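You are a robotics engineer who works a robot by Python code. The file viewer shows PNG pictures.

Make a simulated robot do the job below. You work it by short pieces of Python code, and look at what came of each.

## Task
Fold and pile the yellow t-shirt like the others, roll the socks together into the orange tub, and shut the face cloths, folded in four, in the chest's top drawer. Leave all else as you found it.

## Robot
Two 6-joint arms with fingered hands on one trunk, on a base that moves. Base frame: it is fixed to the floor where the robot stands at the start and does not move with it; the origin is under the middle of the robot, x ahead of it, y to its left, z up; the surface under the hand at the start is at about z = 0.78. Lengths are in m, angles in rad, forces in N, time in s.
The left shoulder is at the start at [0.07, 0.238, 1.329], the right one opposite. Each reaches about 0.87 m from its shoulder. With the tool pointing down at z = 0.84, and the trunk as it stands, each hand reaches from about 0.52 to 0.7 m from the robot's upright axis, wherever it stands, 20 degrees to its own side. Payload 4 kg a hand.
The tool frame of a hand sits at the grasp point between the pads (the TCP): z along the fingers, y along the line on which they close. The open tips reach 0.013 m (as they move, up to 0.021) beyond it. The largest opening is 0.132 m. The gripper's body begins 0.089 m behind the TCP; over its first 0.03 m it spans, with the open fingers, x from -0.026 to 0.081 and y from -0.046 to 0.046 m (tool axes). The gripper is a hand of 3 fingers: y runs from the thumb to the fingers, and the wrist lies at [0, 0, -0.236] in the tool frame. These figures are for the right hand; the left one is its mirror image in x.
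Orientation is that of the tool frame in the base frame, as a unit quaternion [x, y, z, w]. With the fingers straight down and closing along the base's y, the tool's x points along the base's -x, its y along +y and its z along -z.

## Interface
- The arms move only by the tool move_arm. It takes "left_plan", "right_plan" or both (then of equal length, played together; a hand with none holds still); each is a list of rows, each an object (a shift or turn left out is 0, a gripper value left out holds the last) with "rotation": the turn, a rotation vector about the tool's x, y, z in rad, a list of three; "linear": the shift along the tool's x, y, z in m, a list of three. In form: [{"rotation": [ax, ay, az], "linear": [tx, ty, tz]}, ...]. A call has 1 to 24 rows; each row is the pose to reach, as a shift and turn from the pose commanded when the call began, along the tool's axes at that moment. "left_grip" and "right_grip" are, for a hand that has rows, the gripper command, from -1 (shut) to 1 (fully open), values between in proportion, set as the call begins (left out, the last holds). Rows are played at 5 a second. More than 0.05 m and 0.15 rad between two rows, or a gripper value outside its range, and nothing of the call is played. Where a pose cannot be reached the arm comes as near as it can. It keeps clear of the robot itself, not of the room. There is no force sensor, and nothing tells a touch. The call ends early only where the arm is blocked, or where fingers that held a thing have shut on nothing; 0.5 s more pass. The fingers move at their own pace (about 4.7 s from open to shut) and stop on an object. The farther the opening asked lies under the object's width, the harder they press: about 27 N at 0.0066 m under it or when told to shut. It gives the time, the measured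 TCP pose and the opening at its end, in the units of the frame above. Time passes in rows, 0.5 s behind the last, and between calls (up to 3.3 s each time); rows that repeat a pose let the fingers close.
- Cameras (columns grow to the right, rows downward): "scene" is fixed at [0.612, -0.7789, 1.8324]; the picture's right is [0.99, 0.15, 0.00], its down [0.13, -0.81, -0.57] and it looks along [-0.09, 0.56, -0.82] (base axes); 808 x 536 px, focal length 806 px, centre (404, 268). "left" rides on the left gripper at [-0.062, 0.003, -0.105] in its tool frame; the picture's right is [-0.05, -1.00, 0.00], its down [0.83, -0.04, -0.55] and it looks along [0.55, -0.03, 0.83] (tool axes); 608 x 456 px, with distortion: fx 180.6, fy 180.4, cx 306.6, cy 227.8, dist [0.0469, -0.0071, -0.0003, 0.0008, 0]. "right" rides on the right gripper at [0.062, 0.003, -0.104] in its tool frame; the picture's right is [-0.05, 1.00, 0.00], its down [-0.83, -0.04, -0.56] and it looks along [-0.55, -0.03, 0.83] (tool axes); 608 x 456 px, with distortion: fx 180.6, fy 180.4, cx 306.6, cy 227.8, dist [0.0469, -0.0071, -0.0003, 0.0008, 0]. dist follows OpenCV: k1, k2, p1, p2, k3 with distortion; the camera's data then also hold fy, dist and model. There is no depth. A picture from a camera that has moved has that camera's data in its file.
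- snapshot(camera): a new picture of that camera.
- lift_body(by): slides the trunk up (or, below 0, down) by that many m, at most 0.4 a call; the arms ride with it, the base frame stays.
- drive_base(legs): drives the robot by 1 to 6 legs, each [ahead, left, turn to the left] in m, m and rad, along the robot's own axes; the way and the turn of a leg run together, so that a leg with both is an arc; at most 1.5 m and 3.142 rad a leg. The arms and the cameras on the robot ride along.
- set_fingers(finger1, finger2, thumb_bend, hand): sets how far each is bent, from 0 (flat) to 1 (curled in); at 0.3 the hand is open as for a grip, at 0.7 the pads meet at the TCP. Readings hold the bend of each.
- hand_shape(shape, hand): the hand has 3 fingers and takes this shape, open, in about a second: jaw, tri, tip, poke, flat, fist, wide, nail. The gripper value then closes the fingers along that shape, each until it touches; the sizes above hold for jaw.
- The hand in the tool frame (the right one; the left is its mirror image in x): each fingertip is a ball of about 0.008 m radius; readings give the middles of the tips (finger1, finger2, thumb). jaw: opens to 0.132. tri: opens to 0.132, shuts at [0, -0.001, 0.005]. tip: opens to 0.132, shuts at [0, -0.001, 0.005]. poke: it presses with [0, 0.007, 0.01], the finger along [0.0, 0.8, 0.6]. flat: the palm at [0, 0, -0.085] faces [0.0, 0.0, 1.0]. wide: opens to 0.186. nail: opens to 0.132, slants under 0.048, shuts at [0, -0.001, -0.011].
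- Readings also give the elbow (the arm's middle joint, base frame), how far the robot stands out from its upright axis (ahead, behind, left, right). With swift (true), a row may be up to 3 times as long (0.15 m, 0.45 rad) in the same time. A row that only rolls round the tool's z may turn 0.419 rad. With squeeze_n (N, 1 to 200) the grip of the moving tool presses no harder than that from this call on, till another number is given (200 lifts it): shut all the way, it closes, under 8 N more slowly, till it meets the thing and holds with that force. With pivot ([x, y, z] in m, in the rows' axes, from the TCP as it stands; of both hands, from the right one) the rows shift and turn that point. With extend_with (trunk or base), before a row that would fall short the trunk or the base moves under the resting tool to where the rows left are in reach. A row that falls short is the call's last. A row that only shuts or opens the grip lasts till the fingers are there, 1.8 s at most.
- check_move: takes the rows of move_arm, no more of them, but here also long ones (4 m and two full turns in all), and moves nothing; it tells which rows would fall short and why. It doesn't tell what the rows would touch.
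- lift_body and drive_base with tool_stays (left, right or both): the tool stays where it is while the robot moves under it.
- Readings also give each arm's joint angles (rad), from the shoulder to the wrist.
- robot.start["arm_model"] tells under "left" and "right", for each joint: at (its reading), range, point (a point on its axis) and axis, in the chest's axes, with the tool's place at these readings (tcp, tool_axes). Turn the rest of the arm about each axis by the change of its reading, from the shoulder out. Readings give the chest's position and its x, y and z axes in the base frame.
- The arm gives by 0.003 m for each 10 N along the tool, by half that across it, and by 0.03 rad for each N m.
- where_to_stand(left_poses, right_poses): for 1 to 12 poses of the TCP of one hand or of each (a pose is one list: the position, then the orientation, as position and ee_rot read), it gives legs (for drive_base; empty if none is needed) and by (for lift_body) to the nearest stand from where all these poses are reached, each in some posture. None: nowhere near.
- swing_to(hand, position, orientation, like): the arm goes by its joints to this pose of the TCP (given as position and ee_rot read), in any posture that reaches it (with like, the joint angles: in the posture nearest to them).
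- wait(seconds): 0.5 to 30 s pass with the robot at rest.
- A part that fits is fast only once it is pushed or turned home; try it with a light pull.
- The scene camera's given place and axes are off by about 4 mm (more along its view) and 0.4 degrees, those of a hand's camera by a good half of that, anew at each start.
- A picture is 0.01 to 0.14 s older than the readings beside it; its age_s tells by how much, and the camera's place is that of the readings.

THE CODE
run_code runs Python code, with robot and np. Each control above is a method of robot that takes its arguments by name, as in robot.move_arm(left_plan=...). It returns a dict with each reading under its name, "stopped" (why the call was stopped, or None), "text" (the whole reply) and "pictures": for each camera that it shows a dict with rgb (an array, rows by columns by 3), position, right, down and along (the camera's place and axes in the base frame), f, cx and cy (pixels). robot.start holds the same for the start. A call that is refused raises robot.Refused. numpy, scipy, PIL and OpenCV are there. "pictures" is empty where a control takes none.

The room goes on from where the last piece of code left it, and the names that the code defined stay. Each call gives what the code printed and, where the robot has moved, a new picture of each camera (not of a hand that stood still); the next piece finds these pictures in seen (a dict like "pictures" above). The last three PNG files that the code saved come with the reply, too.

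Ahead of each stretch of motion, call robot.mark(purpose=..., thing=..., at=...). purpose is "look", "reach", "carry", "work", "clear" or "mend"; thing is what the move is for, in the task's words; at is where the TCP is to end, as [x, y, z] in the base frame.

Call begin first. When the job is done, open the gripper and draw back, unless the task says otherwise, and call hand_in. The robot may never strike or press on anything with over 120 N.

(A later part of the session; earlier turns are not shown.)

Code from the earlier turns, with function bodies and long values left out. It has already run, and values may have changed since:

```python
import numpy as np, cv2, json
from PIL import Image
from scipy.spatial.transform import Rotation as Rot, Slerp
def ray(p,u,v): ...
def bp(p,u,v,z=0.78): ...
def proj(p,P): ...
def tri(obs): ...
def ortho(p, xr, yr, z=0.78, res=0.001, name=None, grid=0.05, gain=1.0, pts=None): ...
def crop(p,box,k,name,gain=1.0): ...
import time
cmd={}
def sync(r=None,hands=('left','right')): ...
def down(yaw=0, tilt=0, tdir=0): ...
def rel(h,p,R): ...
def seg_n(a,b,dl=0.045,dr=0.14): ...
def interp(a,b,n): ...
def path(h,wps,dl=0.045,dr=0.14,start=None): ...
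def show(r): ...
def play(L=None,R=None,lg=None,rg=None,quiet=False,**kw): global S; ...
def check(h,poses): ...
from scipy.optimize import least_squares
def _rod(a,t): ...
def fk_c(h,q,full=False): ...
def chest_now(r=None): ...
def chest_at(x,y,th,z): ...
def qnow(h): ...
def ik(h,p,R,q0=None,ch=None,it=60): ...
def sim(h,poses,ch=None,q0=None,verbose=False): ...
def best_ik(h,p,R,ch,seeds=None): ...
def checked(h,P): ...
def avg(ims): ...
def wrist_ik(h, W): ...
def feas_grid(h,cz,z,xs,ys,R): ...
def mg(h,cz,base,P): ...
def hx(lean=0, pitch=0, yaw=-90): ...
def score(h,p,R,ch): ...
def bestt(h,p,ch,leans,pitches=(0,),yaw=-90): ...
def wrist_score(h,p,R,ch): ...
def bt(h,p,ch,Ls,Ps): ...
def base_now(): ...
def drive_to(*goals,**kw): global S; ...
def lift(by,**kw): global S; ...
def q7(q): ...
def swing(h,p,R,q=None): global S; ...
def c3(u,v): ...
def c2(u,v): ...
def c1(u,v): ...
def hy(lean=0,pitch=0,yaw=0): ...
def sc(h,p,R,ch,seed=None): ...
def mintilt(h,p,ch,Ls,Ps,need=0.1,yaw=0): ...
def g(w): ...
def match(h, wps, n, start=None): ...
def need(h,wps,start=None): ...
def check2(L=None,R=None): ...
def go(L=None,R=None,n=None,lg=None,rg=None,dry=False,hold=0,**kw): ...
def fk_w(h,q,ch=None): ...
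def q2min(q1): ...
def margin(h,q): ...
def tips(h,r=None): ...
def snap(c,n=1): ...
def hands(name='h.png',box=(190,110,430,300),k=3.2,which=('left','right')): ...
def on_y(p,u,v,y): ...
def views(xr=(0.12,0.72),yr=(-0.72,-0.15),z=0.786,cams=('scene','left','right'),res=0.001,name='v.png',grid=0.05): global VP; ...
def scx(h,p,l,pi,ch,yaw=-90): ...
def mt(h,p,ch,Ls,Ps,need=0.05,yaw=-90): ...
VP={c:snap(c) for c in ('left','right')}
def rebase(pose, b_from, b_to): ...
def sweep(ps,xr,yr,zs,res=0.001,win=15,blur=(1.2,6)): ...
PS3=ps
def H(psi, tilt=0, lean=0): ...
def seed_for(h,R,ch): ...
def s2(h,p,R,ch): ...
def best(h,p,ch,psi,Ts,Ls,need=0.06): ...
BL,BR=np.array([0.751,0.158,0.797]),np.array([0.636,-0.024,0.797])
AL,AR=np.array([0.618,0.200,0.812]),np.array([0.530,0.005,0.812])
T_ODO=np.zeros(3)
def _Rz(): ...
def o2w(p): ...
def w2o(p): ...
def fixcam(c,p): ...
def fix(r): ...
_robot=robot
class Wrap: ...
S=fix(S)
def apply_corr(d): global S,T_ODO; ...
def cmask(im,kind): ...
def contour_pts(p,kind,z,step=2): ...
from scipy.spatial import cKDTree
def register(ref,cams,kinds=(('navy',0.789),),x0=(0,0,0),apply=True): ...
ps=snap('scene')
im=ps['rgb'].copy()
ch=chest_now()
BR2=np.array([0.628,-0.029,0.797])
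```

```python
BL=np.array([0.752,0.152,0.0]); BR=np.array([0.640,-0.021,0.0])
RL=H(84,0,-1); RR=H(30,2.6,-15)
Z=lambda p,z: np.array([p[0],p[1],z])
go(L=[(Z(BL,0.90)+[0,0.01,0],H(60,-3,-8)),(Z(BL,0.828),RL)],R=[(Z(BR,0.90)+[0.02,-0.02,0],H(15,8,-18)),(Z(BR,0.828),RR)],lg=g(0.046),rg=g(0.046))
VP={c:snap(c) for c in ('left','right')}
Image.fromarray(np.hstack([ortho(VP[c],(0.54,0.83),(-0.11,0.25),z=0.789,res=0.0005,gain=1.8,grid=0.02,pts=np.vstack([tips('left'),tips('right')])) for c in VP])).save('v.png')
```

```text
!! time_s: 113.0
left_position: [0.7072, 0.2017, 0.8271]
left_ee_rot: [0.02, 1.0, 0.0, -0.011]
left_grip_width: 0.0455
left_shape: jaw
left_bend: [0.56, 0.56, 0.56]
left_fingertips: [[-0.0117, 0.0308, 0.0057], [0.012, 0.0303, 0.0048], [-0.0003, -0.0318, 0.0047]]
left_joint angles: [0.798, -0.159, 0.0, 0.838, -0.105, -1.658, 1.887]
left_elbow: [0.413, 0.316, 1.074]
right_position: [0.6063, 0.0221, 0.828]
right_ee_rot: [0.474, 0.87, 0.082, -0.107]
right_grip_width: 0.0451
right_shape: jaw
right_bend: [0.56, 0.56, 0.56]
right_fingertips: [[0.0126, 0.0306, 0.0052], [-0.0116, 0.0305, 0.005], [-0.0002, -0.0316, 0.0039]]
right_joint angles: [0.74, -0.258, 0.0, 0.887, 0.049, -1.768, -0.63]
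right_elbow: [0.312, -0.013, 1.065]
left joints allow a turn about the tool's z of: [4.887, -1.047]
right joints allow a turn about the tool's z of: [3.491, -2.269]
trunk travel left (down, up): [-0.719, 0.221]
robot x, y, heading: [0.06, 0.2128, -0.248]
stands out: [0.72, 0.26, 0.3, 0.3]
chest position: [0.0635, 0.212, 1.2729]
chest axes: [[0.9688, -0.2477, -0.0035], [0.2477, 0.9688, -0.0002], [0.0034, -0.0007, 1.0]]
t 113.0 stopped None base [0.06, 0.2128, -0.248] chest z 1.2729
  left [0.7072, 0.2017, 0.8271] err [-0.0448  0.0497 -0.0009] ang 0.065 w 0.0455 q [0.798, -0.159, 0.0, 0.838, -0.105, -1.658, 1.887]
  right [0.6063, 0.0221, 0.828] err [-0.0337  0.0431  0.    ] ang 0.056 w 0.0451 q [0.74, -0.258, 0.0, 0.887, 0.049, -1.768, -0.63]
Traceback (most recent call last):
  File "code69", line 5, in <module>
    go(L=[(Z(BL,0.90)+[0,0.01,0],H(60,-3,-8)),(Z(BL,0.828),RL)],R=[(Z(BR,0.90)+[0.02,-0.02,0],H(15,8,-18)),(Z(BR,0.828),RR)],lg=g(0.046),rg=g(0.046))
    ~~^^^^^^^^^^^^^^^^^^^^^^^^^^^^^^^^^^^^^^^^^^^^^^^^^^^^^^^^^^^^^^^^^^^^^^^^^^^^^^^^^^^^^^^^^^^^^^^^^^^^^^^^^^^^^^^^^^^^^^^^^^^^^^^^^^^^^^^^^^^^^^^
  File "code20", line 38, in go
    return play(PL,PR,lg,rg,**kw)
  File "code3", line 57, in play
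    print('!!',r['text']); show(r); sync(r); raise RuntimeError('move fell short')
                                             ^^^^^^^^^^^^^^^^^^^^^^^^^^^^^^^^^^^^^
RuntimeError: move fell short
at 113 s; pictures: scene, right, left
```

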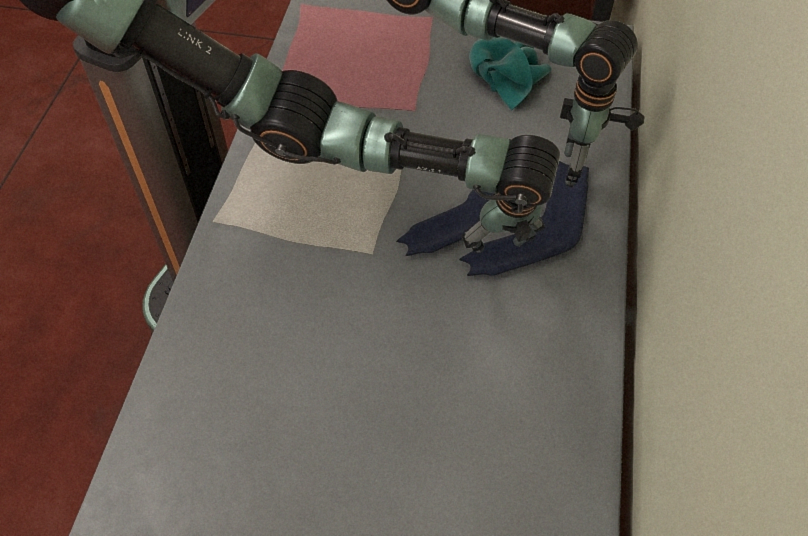

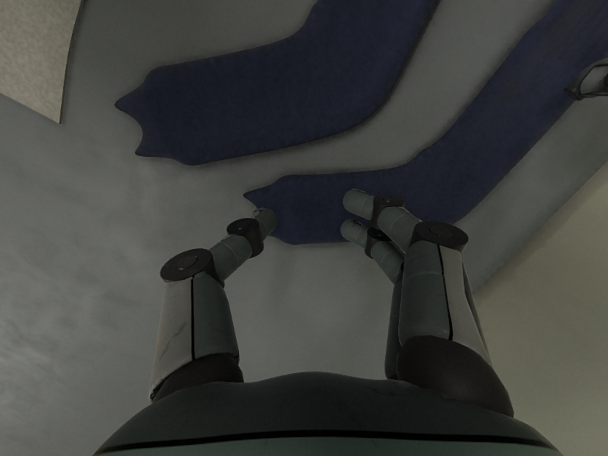

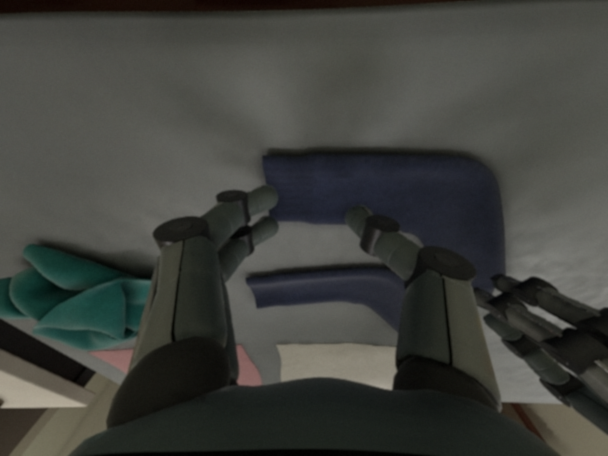

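```python
class Wrap:
    def __getattr__(self,n):
        def call(**k):
            if n=='swing_to':
                k['position']=[float(x) for x in w2o(k['position'])]; k['orientation']=[float(x) for x in (_Rz().inv()*Rot.from_quat(k['orientation'])).as_quat()]
            r=getattr(robot,n)(**k); return fix(r) if isinstance(r,dict) else r
        return call
rb=Wrap()
def play(L=None,R=None,lg=None,rg=None,quiet=False,**kw):
    global S
    n=max(len(L or []),len(R or []))
    if L and len(L)<n: L=L+[L[-1]]*(n-len(L))
    if R and len(R)<n: R=R+[R[-1]]*(n-len(R))
    k=int(np.ceil(n/24)); m=int(np.ceil(n/k)); t0=time.time()
    for i in range(0,n,m):
        a=dict(kw)
        if L:
            a['left_plan']=[rel('left',*q) for q in L[i:i+m]]
            if lg is not None: a['left_grip']=float(lg)
        if R:
            a['right_plan']=[rel('right',*q) for q in R[i:i+m]]
            if rg is not None: a['right_grip']=float(rg)
        r=rb.move_arm(**a); S=r
        if L: cmd['left']=L[i:i+m][-1]
        if R: cmd['right']=R[i:i+m][-1]
        bad=r['stopped'] is not None or 'out of reach' in r['text']
        for h,P in (('left',L),('right',R)):
            if P and np.linalg.norm(np.array(r[h+'_position'])-cmd[h][0])>0.015: bad=True
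        if bad:
            print('!!',r['text']); show(r); sync(r); raise RuntimeError('move fell short')
    if not quiet: show(r); print('  wall %.1f'%(time.time()-t0))
    return r
def snap(c,n=1): return avg([rb.snapshot(camera=c)['pictures'][c] for i in range(n)])
def drive_to(*goals,**kw):
    global S
    b=base_now(); legs=[]
    for g_ in goals:
        d=np.array(g_[:2])-b[:2]; th=np.radians(g_[2])-b[2]
        c,s_=np.cos(b[2]),np.sin(b[2]); u=np.array([c*d[0]+s_*d[1],-s_*d[0]+c*d[1]])
        if abs(th)>1e-4:
            A=np.array([[np.sin(th),-(1-np.cos(th))],[1-np.cos(th),np.sin(th)]])/th; u=np.linalg.solve(A,u)
        legs.append([float(u[0]),float(u[1]),float(th)]); b=np.array([g_[0],g_[1],np.radians(g_[2])])
    print('legs',np.round(legs,3))
    r=rb.drive_base(legs=legs,**kw); S=r; sync(r); show(r); return r
def lift(by,**kw):
    global S
    r=rb.lift_body(by=float(by),**kw); S=r; sync(r); show(r); return r
def swing(h,p,R,q=None):
    global S
    a=dict(hand=h,position=[float(x) for x in p],orientation=[float(x) for x in R.as_quat()])
    if q is not None: a['like']=q7(q)
    r=rb.swing_to(**a); S=r; sync(r,(h,)); show(r); return r
def mark(purpose,thing,at): robot.mark(purpose=purpose,thing=thing,at=[round(float(x),3) for x in w2o(at)])
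S=fix(S); cmd['left']=(Z(BL,0.828),RL); cmd['right']=(Z(BR,0.828),RR); show(S)
VP={c:snap(c) for c in ('left','right')}
Image.fromarray(np.hstack([ortho(VP[c],(0.54,0.83),(-0.11,0.25),z=0.789,res=0.0005,gain=1.8,grid=0.02,pts=np.vstack([tips('left'),tips('right')])) for c in VP])).save('v.png')
```

```text
t 113.0 stopped None base [ 0.1072  0.2041 -0.3096] chest z 1.2729
  left [0.7525 0.1532 0.8271] err [ 0.0005  0.0012 -0.0009] ang 0.006 w 0.0455 q [0.798, -0.159, 0.0, 0.838, -0.105, -1.658, 1.887]
  right [ 0.6407 -0.0198  0.828 ] err [0.0007 0.0012 0.    ] ang 0.008 w 0.0451 q [0.74, -0.258, 0.0, 0.887, 0.049, -1.768, -0.63]
at 113 s; pictures: v.png
```

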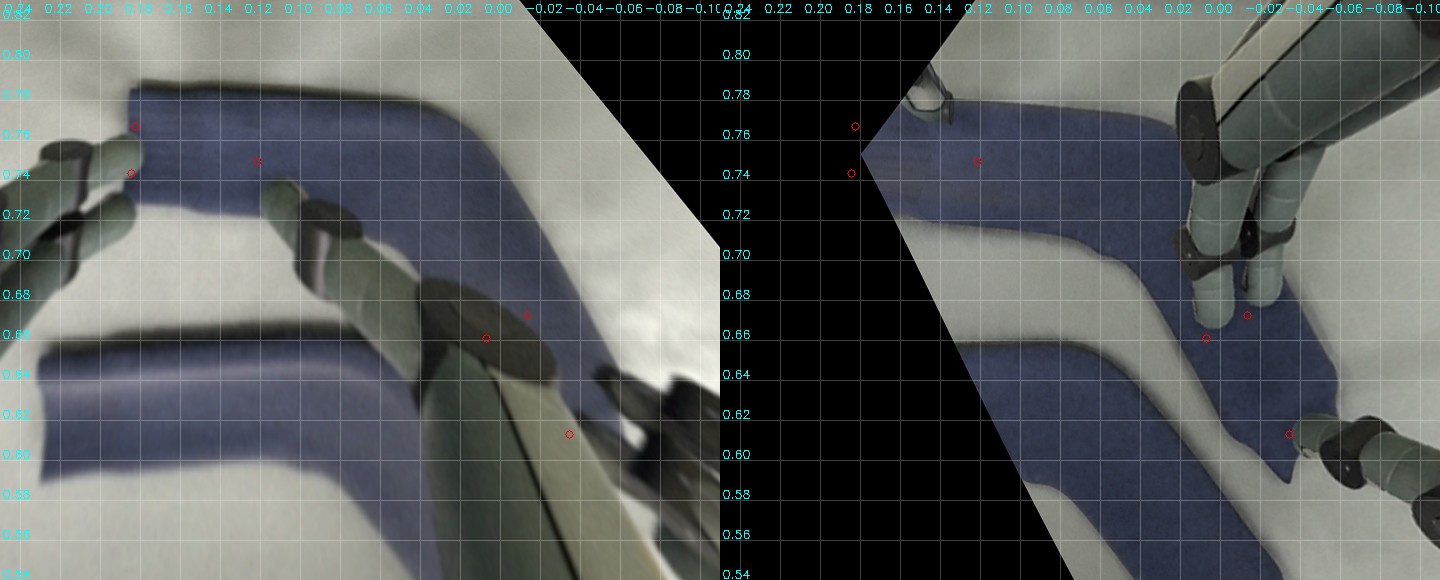

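```python
ch=chest_now()
BL=np.array([0.752,0.147,0]); BR=np.array([0.641,-0.023,0])
dL=-0.018*np.array([np.cos(np.radians(84)),np.sin(np.radians(84)),0]); dR=0.018*np.array([np.cos(np.radians(30)),np.sin(np.radians(30)),0])
AL=np.array([0.622,0.172,0]); AR=np.array([0.550,0.013,0])
print('closed',s2('left',Z(BL+dL,0.797),RL,ch),s2('right',Z(BR+dR,0.797),RR,ch))
print('top',best('left',Z(AL,0.885)+[0.05,-0.015,0],ch,92,range(-40,1,5),range(-20,21,5),0.04),best('right',Z(AR,0.885)+[0.05,-0.015,0],ch,38,range(0,41,5),range(-45,1,5),0.04))
print('end',best('left',Z(AL,0.815),ch,92,range(-40,1,5),range(-20,21,5),0.04),best('right',Z(AR,0.815),ch,38,range(0,41,5),range(-45,1,5),0.04))
go(L=[(Z(BL,0.7955),RL)],R=[(Z(BR,0.7965),RR)],n=4)
print(tips('left'),tips('right'))
mark('carry','the far sock onto the near sock',Z(AL,0.815))
PL=match('left',[(Z(BL+dL,0.7955),RL)],7); PR=match('right',[(Z(BR+dR,0.7965),RR)],7)
if check2(PL,PR): play(PL+PL[-1:],PR+PR[-1:],lg=-1,rg=-1)
print(S['left_fingertips'],S['right_fingertips'])
def hands(name='h.png',box=(190,110,430,300),k=3.2,which=('left','right'),gain=2.0):
    out=[]
    for c in which:
        p=snap(c,2); a=p['rgb'][box[1]:box[3],box[0]:box[2]]
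        a=(255*np.clip(a.astype(float)*gain/255,0,1)**0.85).astype(np.uint8); out.append(cv2.resize(a,None,fx=k,fy=k,interpolation=cv2.INTER_CUBIC))
    Image.fromarray(np.hstack(out)).save(name)
hands()
```

```text
closed 0.13 0.07
top (0.05, -15, 0) (0.05, 20, -25)
end (0.05, -15, -10) (0.06, 15, -35)
t 114.5 stopped None base [ 0.1072  0.2041 -0.3096] chest z 1.273
  left [0.7527 0.148  0.7961] err [0.0007 0.001  0.0006] ang 0.004 w 0.0459 q [0.831, -0.159, 0.0, 0.677, -0.101, -1.532, 1.902]
  right [ 0.642  -0.0222  0.7974] err [0.001  0.0008 0.0009] ang 0.008 w 0.0455 q [0.763, -0.241, 0.0, 0.754, 0.065, -1.655, -0.644]
  wall 5.3
[[0.768  0.1776 0.7899]
 [0.7437 0.1794 0.7916]
 [0.7497 0.1164 0.7913]] [[ 0.6623  0.0045  0.797 ]
 [ 0.6737 -0.0159  0.7909]
 [ 0.6141 -0.0367  0.7922]]
t 116.5 stopped None base [ 0.1073  0.2041 -0.3096] chest z 1.273
  left [0.7511 0.1297 0.7965] err [0.001  0.0006 0.001 ] ang 0.004 w 0.0 q [0.88, -0.183, 0.0, 0.583, -0.11, -1.489, 1.934]
  right [ 0.6587 -0.0127  0.7985] err [0.0021 0.0013 0.002 ] ang 0.008 w 0.0 q [0.869, -0.253, 0.0, 0.562, 0.079, -1.564, -0.627]
  wall 17.0
[[-0.0124, 0.0087, 0.0048], [0.0121, 0.0078, 0.0068], [0.0007, -0.0079, 0.005]] [[0.0118, 0.0075, 0.0059], [-0.0118, 0.0105, 0.0057], [-0.0001, -0.007, 0.0057]]
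at 117 s; pictures: scene, right, left, h.png
```

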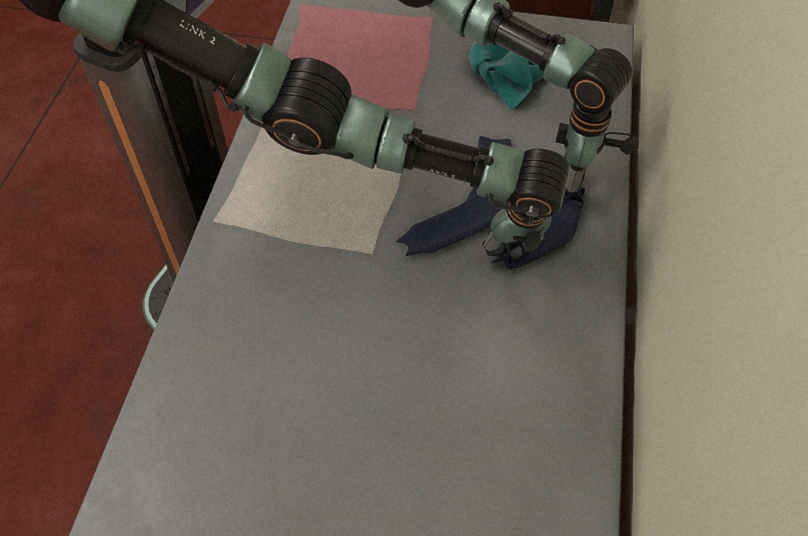

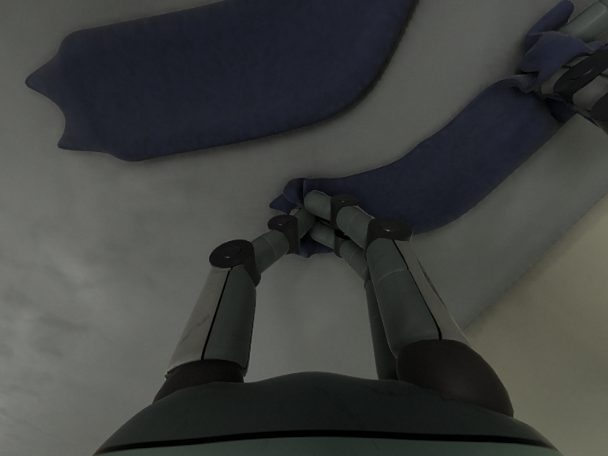

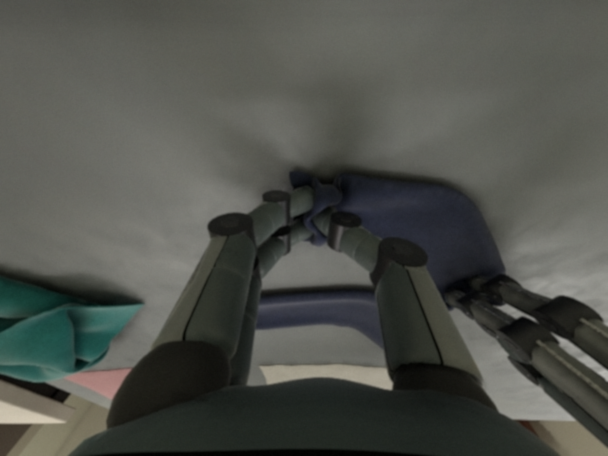

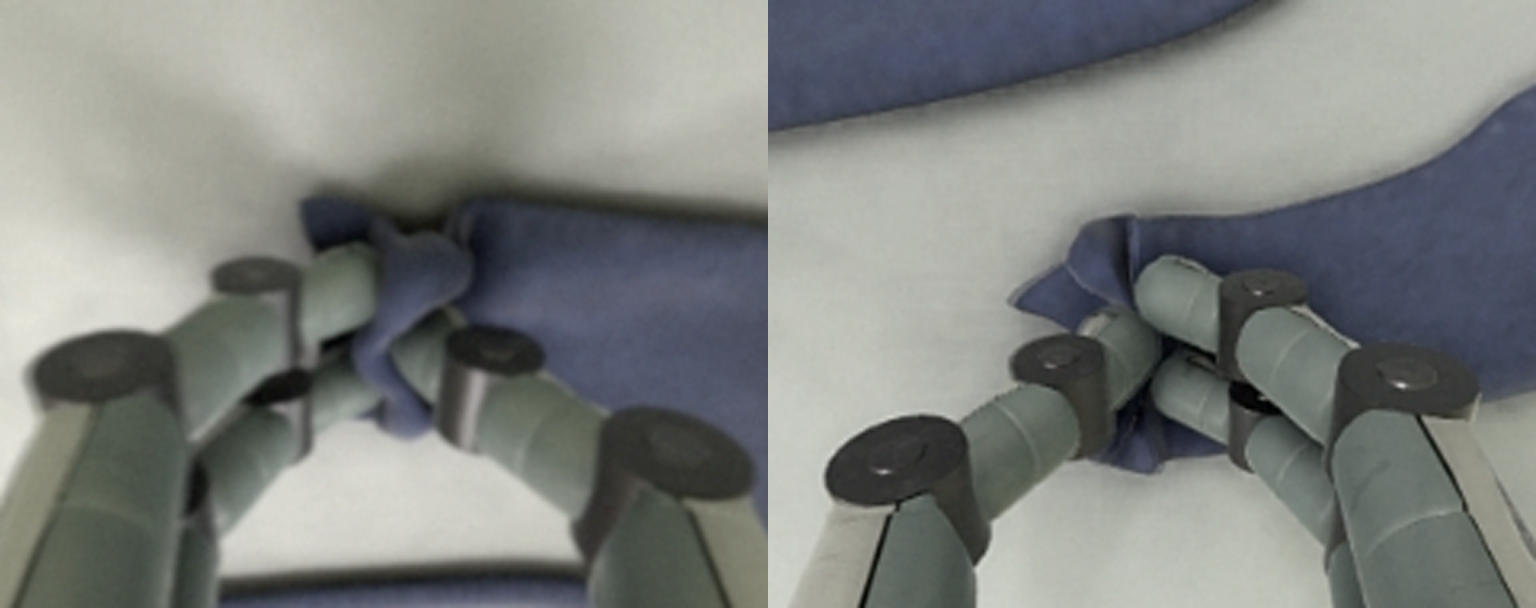

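```python
TL=Z(AL,0.875)+[0.07,-0.022,0]; TR=Z(AR,0.875)+[0.062,-0.014,0]
go(L=[(Z(BL+dL,0.835)+[-0.01,0.005,0],H(85,-3,0)),(TL,H(90,-15,0))],R=[(Z(BR+dR,0.835)+[-0.008,0.002,0],H(31,6,-18)),(TR,H(36,20,-25))],n=6)
print(S['left_fingertips'],S['right_fingertips'])
hands()
```

```text
t 119.2 stopped None base [ 0.1072  0.2041 -0.3096] chest z 1.2729
  left [0.6924 0.1509 0.8746] err [ 0.0004  0.0009 -0.0004] ang 0.005 w 0.0 q [0.508, -0.131, 0.0, 1.461, 0.138, -1.874, 1.984]
  right [ 0.6127 -0.0003  0.8754] err [0.0007 0.0007 0.0004] ang 0.003 w 0.0 q [0.543, -0.182, 0.0, 1.309, 0.414, -1.904, -0.634]
  wall 24.4
[[-0.0114, 0.0035, 0.0053], [0.0124, 0.0039, 0.0062], [-0.0003, -0.007, 0.005]] [[0.0124, 0.0038, 0.0056], [-0.0121, 0.0068, 0.006], [-0.0001, -0.005, 0.0051]]
at 119 s; pictures: scene, right, left, h.png
```

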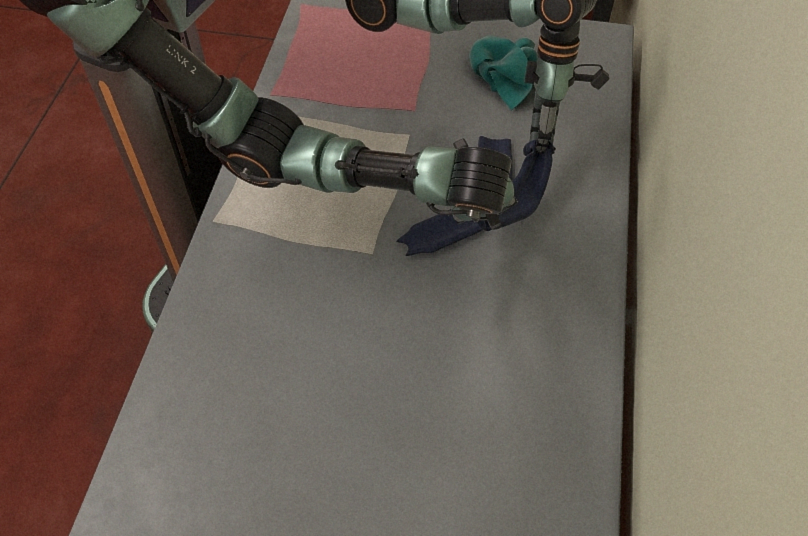

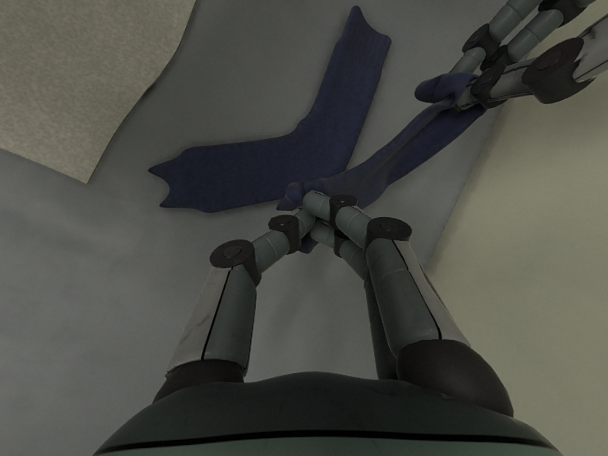

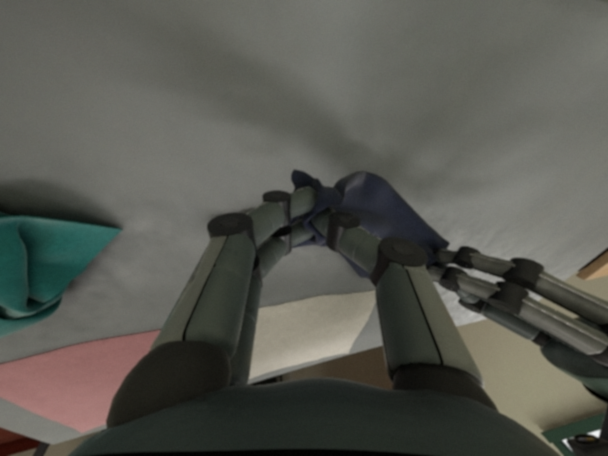

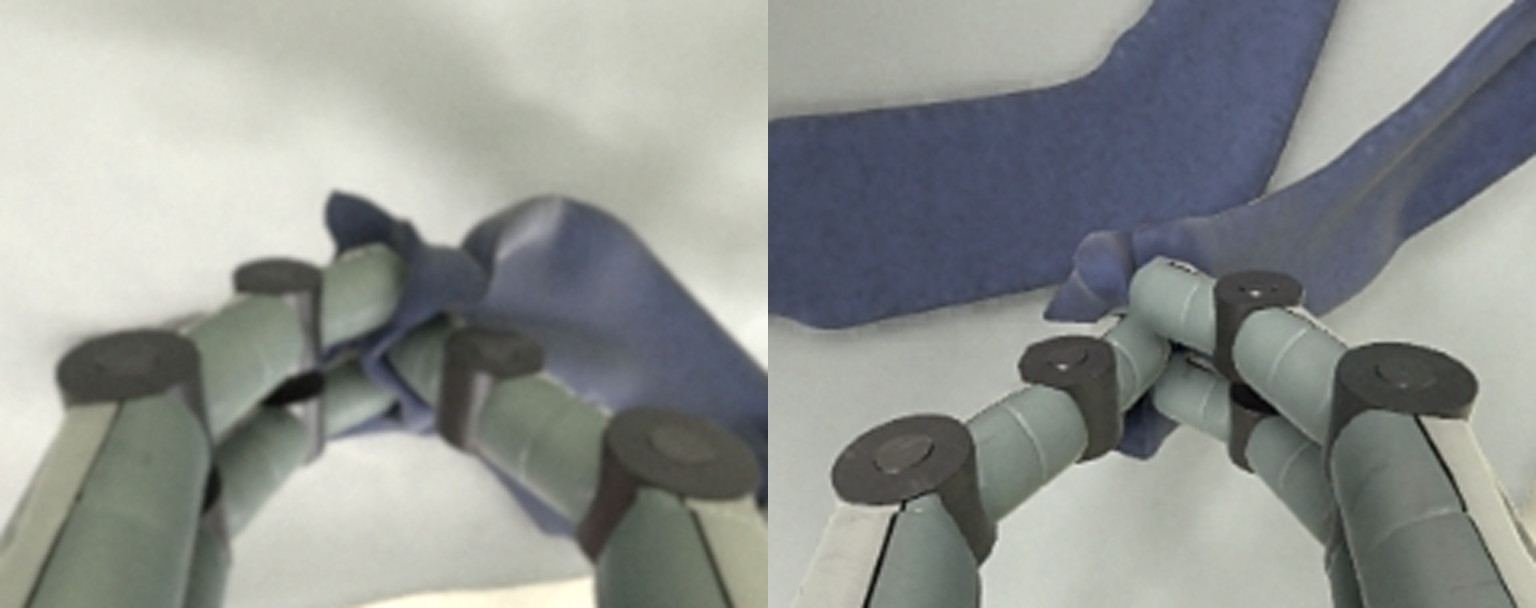

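```python
n_=np.array([0.911,-0.412,0])
L=[(Z(AL,0.865)+0.034*n_,H(92,-17,-6)),(Z(AL,0.835)+0.02*n_,H(92,-17,-9)),(Z(AL,0.814),H(92,-17,-10))]
R=[(Z(AR,0.865)+0.034*n_,H(38,18,-32)),(Z(AR,0.835)+0.02*n_,H(38,16,-33)),(Z(AR,0.814),H(38,15,-35))]
go(L=L,R=R,n=8)
views(xr=(0.44,0.74),yr=(-0.08,0.30),cams=('scene','left','right'),z=0.795,res=0.0006)
```

```text
t 121.4 stopped None base [ 0.1072  0.2041 -0.3096] chest z 1.273
  left [0.622  0.1733 0.8142] err [0.     0.0013 0.0002] ang 0.004 w 0.0 q [0.323, -0.084, 0.0, 1.527, 0.276, -1.888, 2.053]
  right [0.5501 0.0137 0.8142] err [0.0001 0.0007 0.0002] ang 0.005 w 0.0 q [0.452, -0.15, 0.0, 1.215, 0.48, -1.937, -0.688]
  wall 31.2
at 122 s; pictures: scene, right, left, v.png
```

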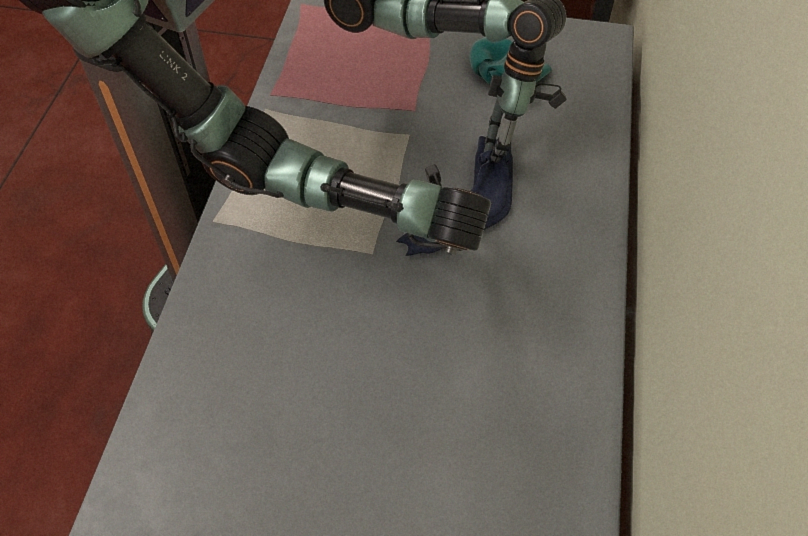

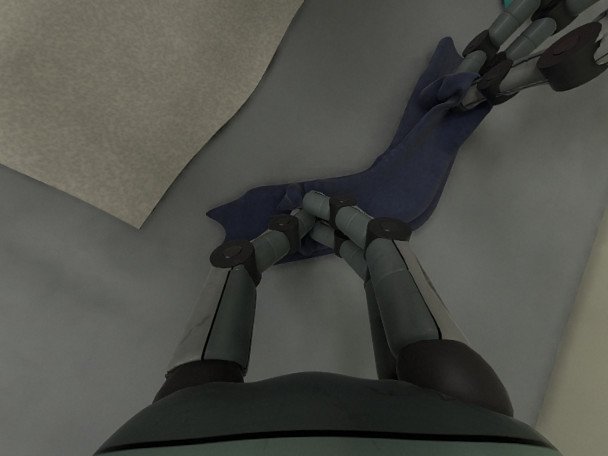

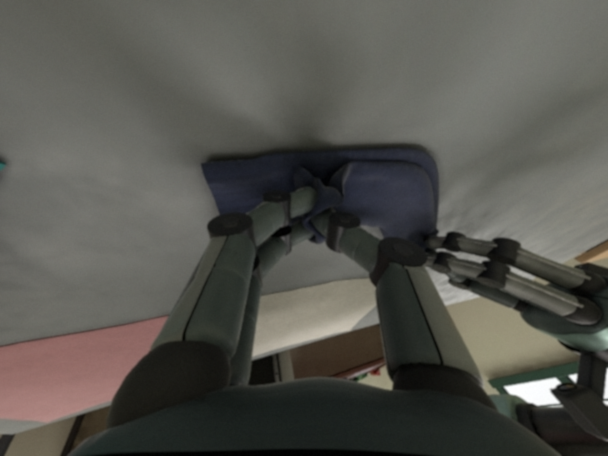

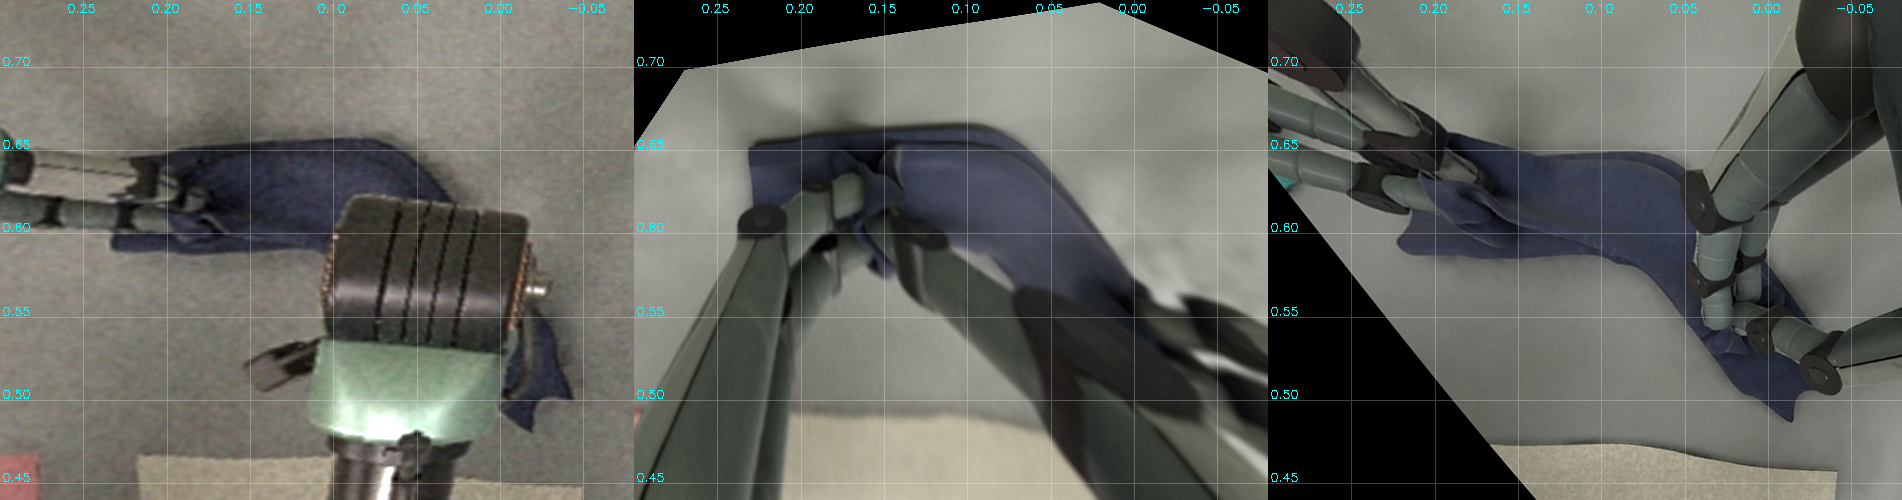

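```python
mark('clear','the socks',[0.63,0.25,0.90])
uL=np.array([0,1,0.]); uR=-np.array([0.79,0.62,0.])
PL=match('left',[(Z(AL,0.817)+0.014*uL,H(92,-17,-8))],4); PL+=match('left',[(Z(AL,0.83)+0.035*uL,H(92,-15,-3)),(np.array([0.64,0.26,0.90]),H(90,-5,12))],6,start=PL[-1])
PR=match('right',[(Z(AR,0.817)+0.014*uR,H(38,17,-35))],4); PR+=match('right',[(Z(AR,0.83)+0.035*uR,H(38,18,-32)),(np.array([0.50,-0.12,0.90]),H(38,22,-15))],6,start=PR[-1])
if check2(PL,PR): play(PL,PR,lg=g(0.046),rg=g(0.046))
views(xr=(0.44,0.74),yr=(-0.08,0.30),cams=('scene','left','right'),z=0.795,res=0.0006)
```

```text
right hand would fall short: row 7, 8 (row 7: joint 5 at its end (1 is at the shoulder); short by 0.01 m and 0.017 rad; another posture of the arm reaches the last pose; with extend_with the robot looks for a place from which the rows are in reach)
left fingertips at the last pose, as now bent (base frame): [[0.601, 0.306, 0.897], [0.578, 0.305, 0.891], [0.59, 0.295, 0.896]]
right fingertips at the last pose, as now bent (base frame): [[0.468, -0.072, 0.899], [0.486, -0.088, 0.894], [0.469, -0.086, 0.894]]
at 123 s; pictures: scene, v.png
```

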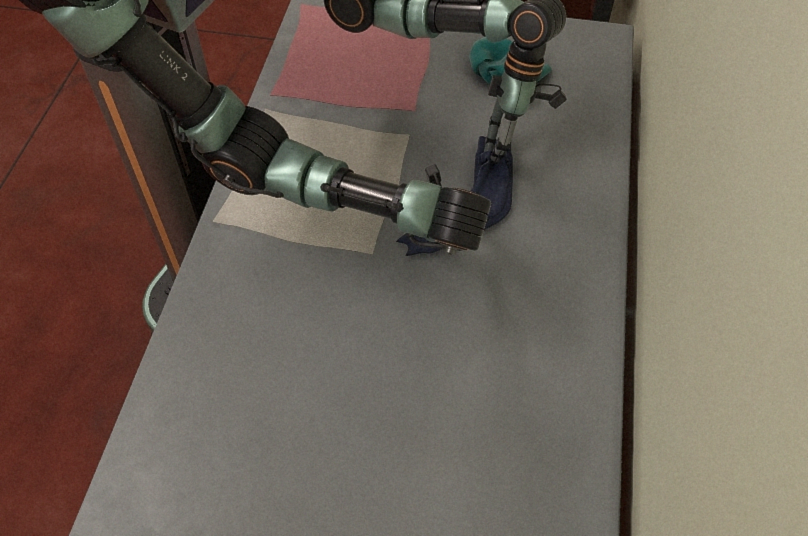

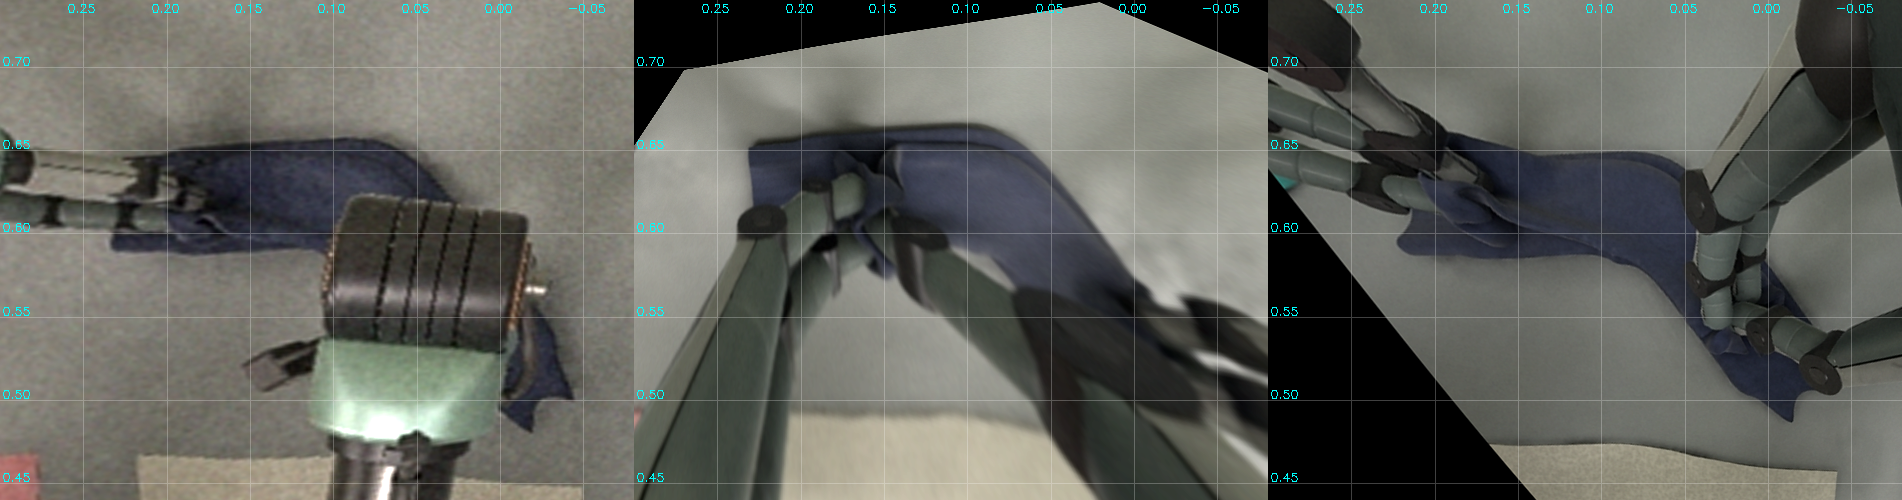

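```python
PR=match('right',[(Z(AR,0.817)+0.014*uR,H(38,21,-35))],4); PR+=match('right',[(Z(AR,0.83)+0.035*uR,H(38,27,-32)),(np.array([0.51,-0.11,0.90]),H(38,32,-12))],6,start=PR[-1])
if check2(PL,PR): play(PL,PR,lg=g(0.046),rg=g(0.046))
views(xr=(0.44,0.74),yr=(-0.08,0.30),cams=('scene','left','right'),z=0.795,res=0.0006)
def rollposes(ph):
    if ph==0: return [([0.505,-0.018,0.805],38,45),([0.54,0.01,0.85],38,0),([0.58,0.04,0.825],38,-55),([0.57,0.035,0.81],38,50),([0.615,0.07,0.83],45,-55)]
    return [([0.60,0.055,0.81],60,50),([0.62,0.12,0.83],90,-55),([0.62,0.14,0.81],90,50),([0.62,0.23,0.83],90,-50)]
for side in (0,180):
  out=[]
  for cz in (1.273,1.36):
    for th in (-10,-20,-30,-40):
      for x0 in (-0.02,0.04,0.10):
        for y0 in np.arange(-0.24,0.13,0.04):
            ch=chest_at(x0,y0,np.radians(th),cz)
            m=[min(s2('left',p,H(ps_+side,t if side==0 else -t),ch) for p,ps_,t in rollposes(ph)) for ph in (0,1)]
            out.append((min(m),m,cz,x0,round(float(y0),2),th))
  out.sort(reverse=True); print(side); [print(o) for o in out[:6]]
  out.sort(key=lambda o:-o[1][0]); print('foot only',out[:3])
```

```text
t 128.9 stopped None base [ 0.1072  0.2041 -0.3096] chest z 1.2729
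  left [0.6398 0.2608 0.9003] err [-0.0002  0.0008  0.0003] ang 0.003 w 0.047 q [0.208, -0.073, 0.0, 2.009, -0.059, -1.988, 1.85]
  right [ 0.5103 -0.109   0.9007] err [0.0003 0.001  0.0007] ang 0.004 w 0.0466 q [0.169, 0.265, 0.0, 1.908, 0.862, -1.782, -0.616]
  wall 25.1
0
(-0.08, [-0.08, 0.06], 1.36, 0.04, 0.04, -40)
(-0.11, [-0.11, 0.04], 1.273, -0.02, 0.08, -40)
(-0.12, [-0.12, 0.01], 1.273, -0.02, 0.0, -40)
(-0.18, [-0.18, 0.13], 1.36, 0.04, 0.0, -40)
(-0.19, [-0.19, 0.02], 1.273, -0.02, 0.04, -40)
(-0.19, [-0.19, -0.09], 1.273, 0.1, -0.16, -30)
foot only [(-0.08, [-0.08, 0.06], 1.36, 0.04, 0.04, -40), (-0.32, [-0.08, -0.32], 1.36, 0.1, -0.16, -40), (-1.43, [-0.09, -1.43], 1.273, 0.04, -0.04, -40)]
180
(-0.07, [-0.07, 0.06], 1.36, 0.04, 0.04, -40)
(-0.11, [-0.11, 0.04], 1.273, -0.02, 0.08, -40)
(-0.12, [-0.12, 0.02], 1.273, -0.02, 0.0, -40)
(-0.18, [-0.18, 0.13], 1.36, 0.04, 0.0, -40)
(-0.19, [-0.19, 0.02], 1.273, -0.02, 0.04, -40)
(-0.19, [-0.19, -0.09], 1.273, 0.1, -0.16, -30)
foot only [(-0.07, [-0.07, 0.06], 1.36, 0.04, 0.04, -40), (-0.32, [-0.08, -0.32], 1.36, 0.1, -0.16, -40), (-1.42, [-0.09, -1.42], 1.273, 0.04, -0.04, -40)]
at 129 s; pictures: scene, right, left, v.png
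```

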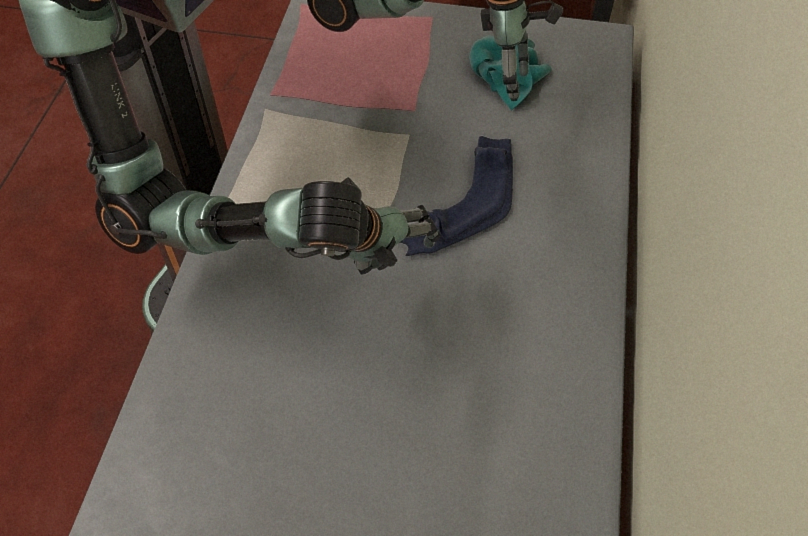

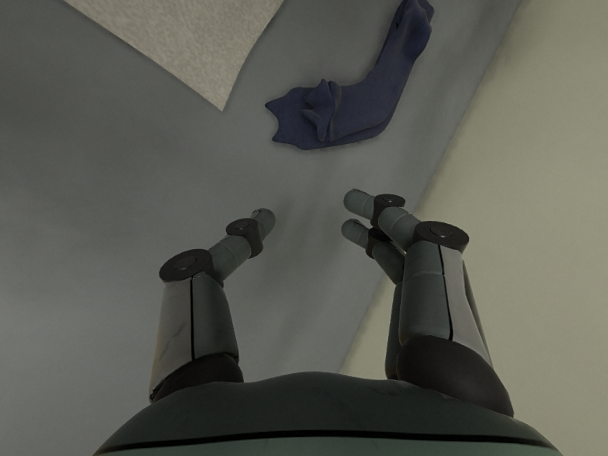

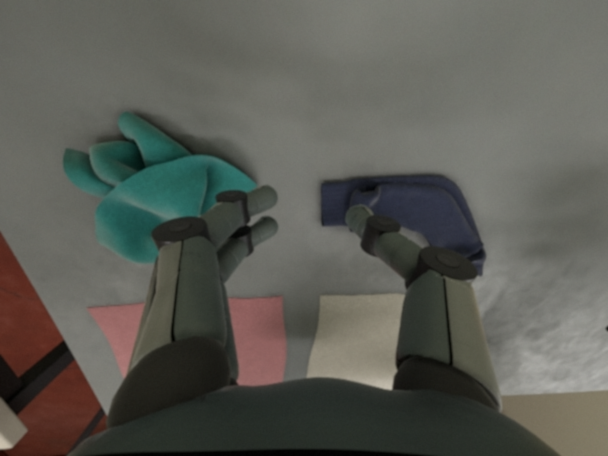

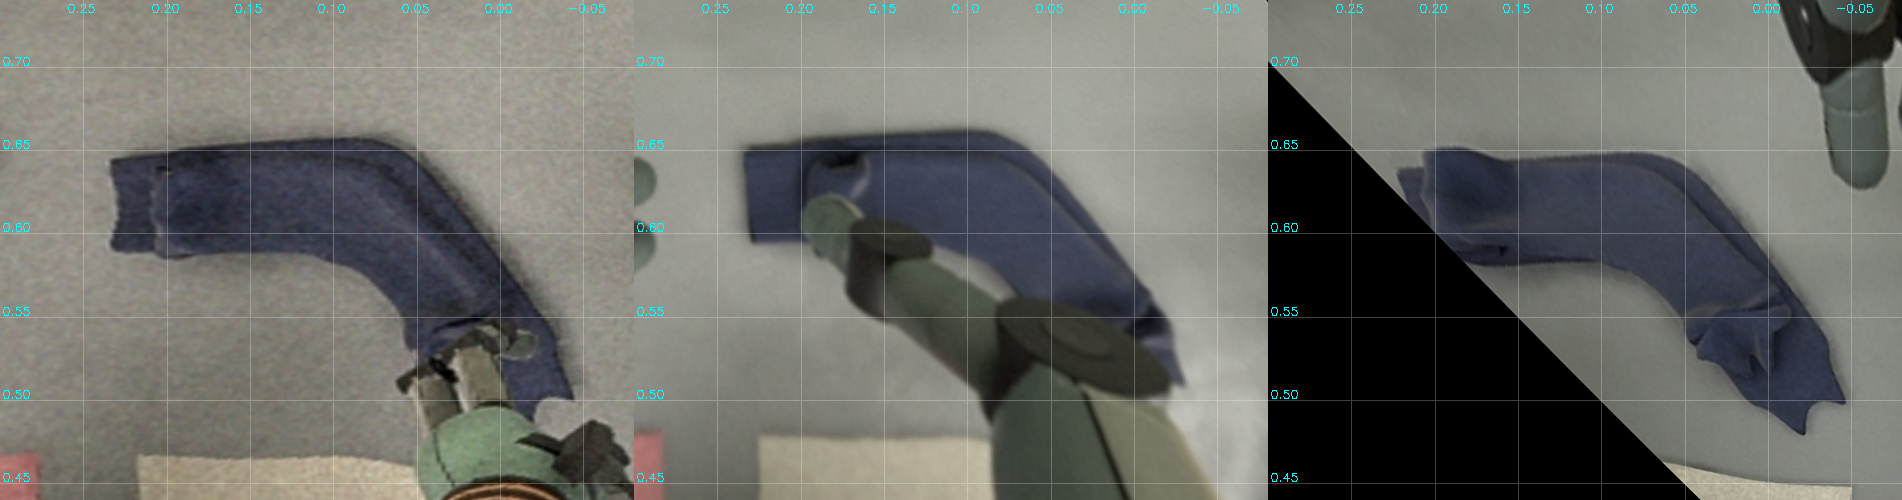

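```python
pr=snap('right',4); crop(pr,(250,0,450,165),6,'a.png',2.4)
out=[]
for cz in (1.273,1.36):
    for th in (-35,-45,-55,-65):
      for x0 in (-0.1,-0.05,0.0,0.05):
        for y0 in np.arange(-0.05,0.30,0.04):
            ch=chest_at(x0,y0,np.radians(th),cz)
            m=[min(s2('left',p,H(ps_,t),ch) for p,ps_,t in rollposes(ph)) for ph in (0,1)]
            out.append((min(m),m,cz,x0,round(float(y0),2),th))
out.sort(reverse=True); [print(o) for o in out[:8]]
out.sort(key=lambda o:-o[1][0]); print('foot only'); [print(o) for o in out[:5]]
```

```text
(-0.03, [-0.03, 0.08], 1.36, 0.05, 0.07, -45)
(-0.08, [-0.08, 0.12], 1.36, 0.05, -0.05, -45)
(-0.13, [-0.13, 0.1], 1.36, 0.05, -0.01, -45)
(-0.15, [-0.15, -0.11], 1.36, 0.05, 0.27, -55)
(-0.17, [-0.17, 0.03], 1.273, 0.0, -0.05, -35)
(-0.17, [-0.17, -0.05], 1.36, 0.05, 0.19, -55)
(-0.18, [-0.18, 0.1], 1.36, 0.05, 0.03, -45)
(-0.2, [-0.2, 0.13], 1.36, 0.05, -0.05, -35)
foot only
(-3.18, [0.12, -3.18], 1.273, 0.0, 0.15, -65)
(-2.36, [0.08, -2.36], 1.273, -0.05, 0.15, -65)
(-2.61, [0.08, -2.61], 1.273, -0.05, 0.19, -65)
(-6.14, [0.08, -6.14], 1.36, 0.05, 0.07, -65)
(-2.41, [0.07, -2.41], 1.273, 0.0, 0.19, -65)
at 129 s; pictures: a.png
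```

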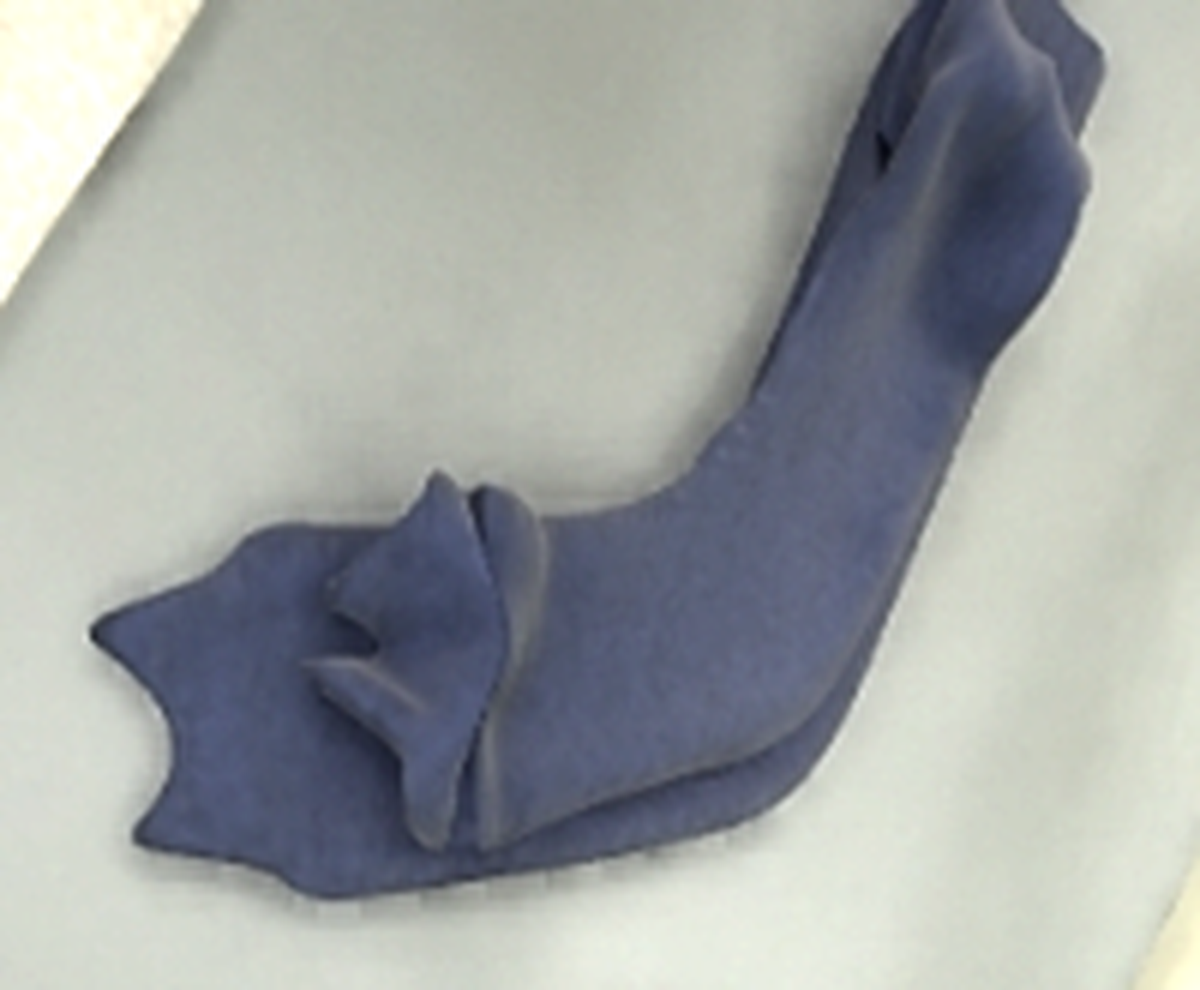

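```python
def HR(psi,tilt,lean=0):
    # rolling toward psi, fingers behind, thumb ahead; tilt>0: wrist behind; lean>0: fingers point to the right of psi
    return H(psi+180,-tilt,-lean)
def s3(h,p,R,ch):
    b_=-9
    for q4 in (0,0.9,-0.9):
        sd=seed_for(h,R,ch); sd[3]=q4; sd[1]=0.4; v=sc(h,p,R,ch,sd); b_=max(b_,v)
        if v>0: break
    return b_
foot=[([0.515,-0.012,0.80],38,10),([0.56,0.02,0.845],38,-15),([0.59,0.045,0.822],38,-55),([0.555,0.018,0.805],38,40),([0.625,0.085,0.83],50,-55)]
leg=[([0.60,0.055,0.81],60,40),([0.62,0.15,0.83],90,-55),([0.62,0.10,0.81],90,40),([0.62,0.23,0.83],90,-50)]
out=[]
for cz in (1.273,1.35):
    for th in (-45,-52,-60):
      for x0 in (-0.02,0.03,0.07):
        for y0 in np.arange(0.0,0.25,0.04):
            ch=chest_at(x0,y0,np.radians(th),cz)
            m=[[s3('left',p,HR(ps_,t,5),ch) for p,ps_,t in P_] for P_ in (foot,leg)]
            out.append((min(m[0]),min(m[1]),m,cz,x0,round(float(y0),2),th))
out.sort(key=lambda o:-min(o[0],o[1])); [print(o) for o in out[:6]]
out.sort(key=lambda o:-o[0]); print('foot only'); [print(o) for o in out[:6]]
```

```text
(0.11, 0.12, [[0.52, 0.17, 0.21, 0.28, 0.11], [0.3, 0.32, 0.12, 0.26]], 1.35, 0.03, 0.0, -52)
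(0.18, 0.1, [[0.47, 0.41, 0.23, 0.21, 0.18], [0.29, 0.33, 0.1, 0.21]], 1.35, 0.03, 0.04, -52)
(0.13, 0.09, [[0.35, 0.6, 0.24, 0.13, 0.22], [0.29, 0.36, 0.09, 0.2]], 1.35, 0.03, 0.08, -52)
(0.1, 0.09, [[0.28, 0.57, 0.25, 0.1, 0.29], [0.24, 0.36, 0.09, 0.1]], 1.35, 0.03, 0.2, -60)
(0.07, 0.13, [[0.29, 0.53, 0.17, 0.07, 0.14], [0.24, 0.3, 0.14, 0.13]], 1.35, 0.03, 0.04, -45)
(0.11, 0.07, [[0.42, 0.11, 0.36, 0.13, 0.31], [0.28, 0.15, 0.07, 0.07]], 1.35, 0.07, 0.0, -52)
foot only
(0.22, -2.28, [[0.23, 0.36, 0.22, 0.27, 0.24], [0.12, -2.23, -0.23, -2.28]], 1.273, -0.02, 0.08, -52)
(0.21, 0.01, [[0.43, 0.42, 0.28, 0.21, 0.27], [0.22, 0.19, 0.06, 0.01]], 1.35, 0.03, 0.12, -60)
(0.21, -2.54, [[0.21, 0.33, 0.3, 0.25, 0.3], [0.07, -1.27, -0.33, -2.54]], 1.273, -0.02, 0.16, -60)
(0.2, -2.81, [[0.2, 0.49, 0.28, 0.21, 0.31], [0.09, -0.57, -0.24, -2.81]], 1.273, -0.02, 0.2, -60)
(0.18, 0.1, [[0.47, 0.41, 0.23, 0.21, 0.18], [0.29, 0.33, 0.1, 0.21]], 1.35, 0.03, 0.04, -52)
(0.17, 0.02, [[0.48, 0.17, 0.28, 0.29, 0.24], [0.22, 0.14, 0.07, 0.02]], 1.35, 0.03, 0.08, -60)
at 129 s; pictures: none, as the robot has not moved
```

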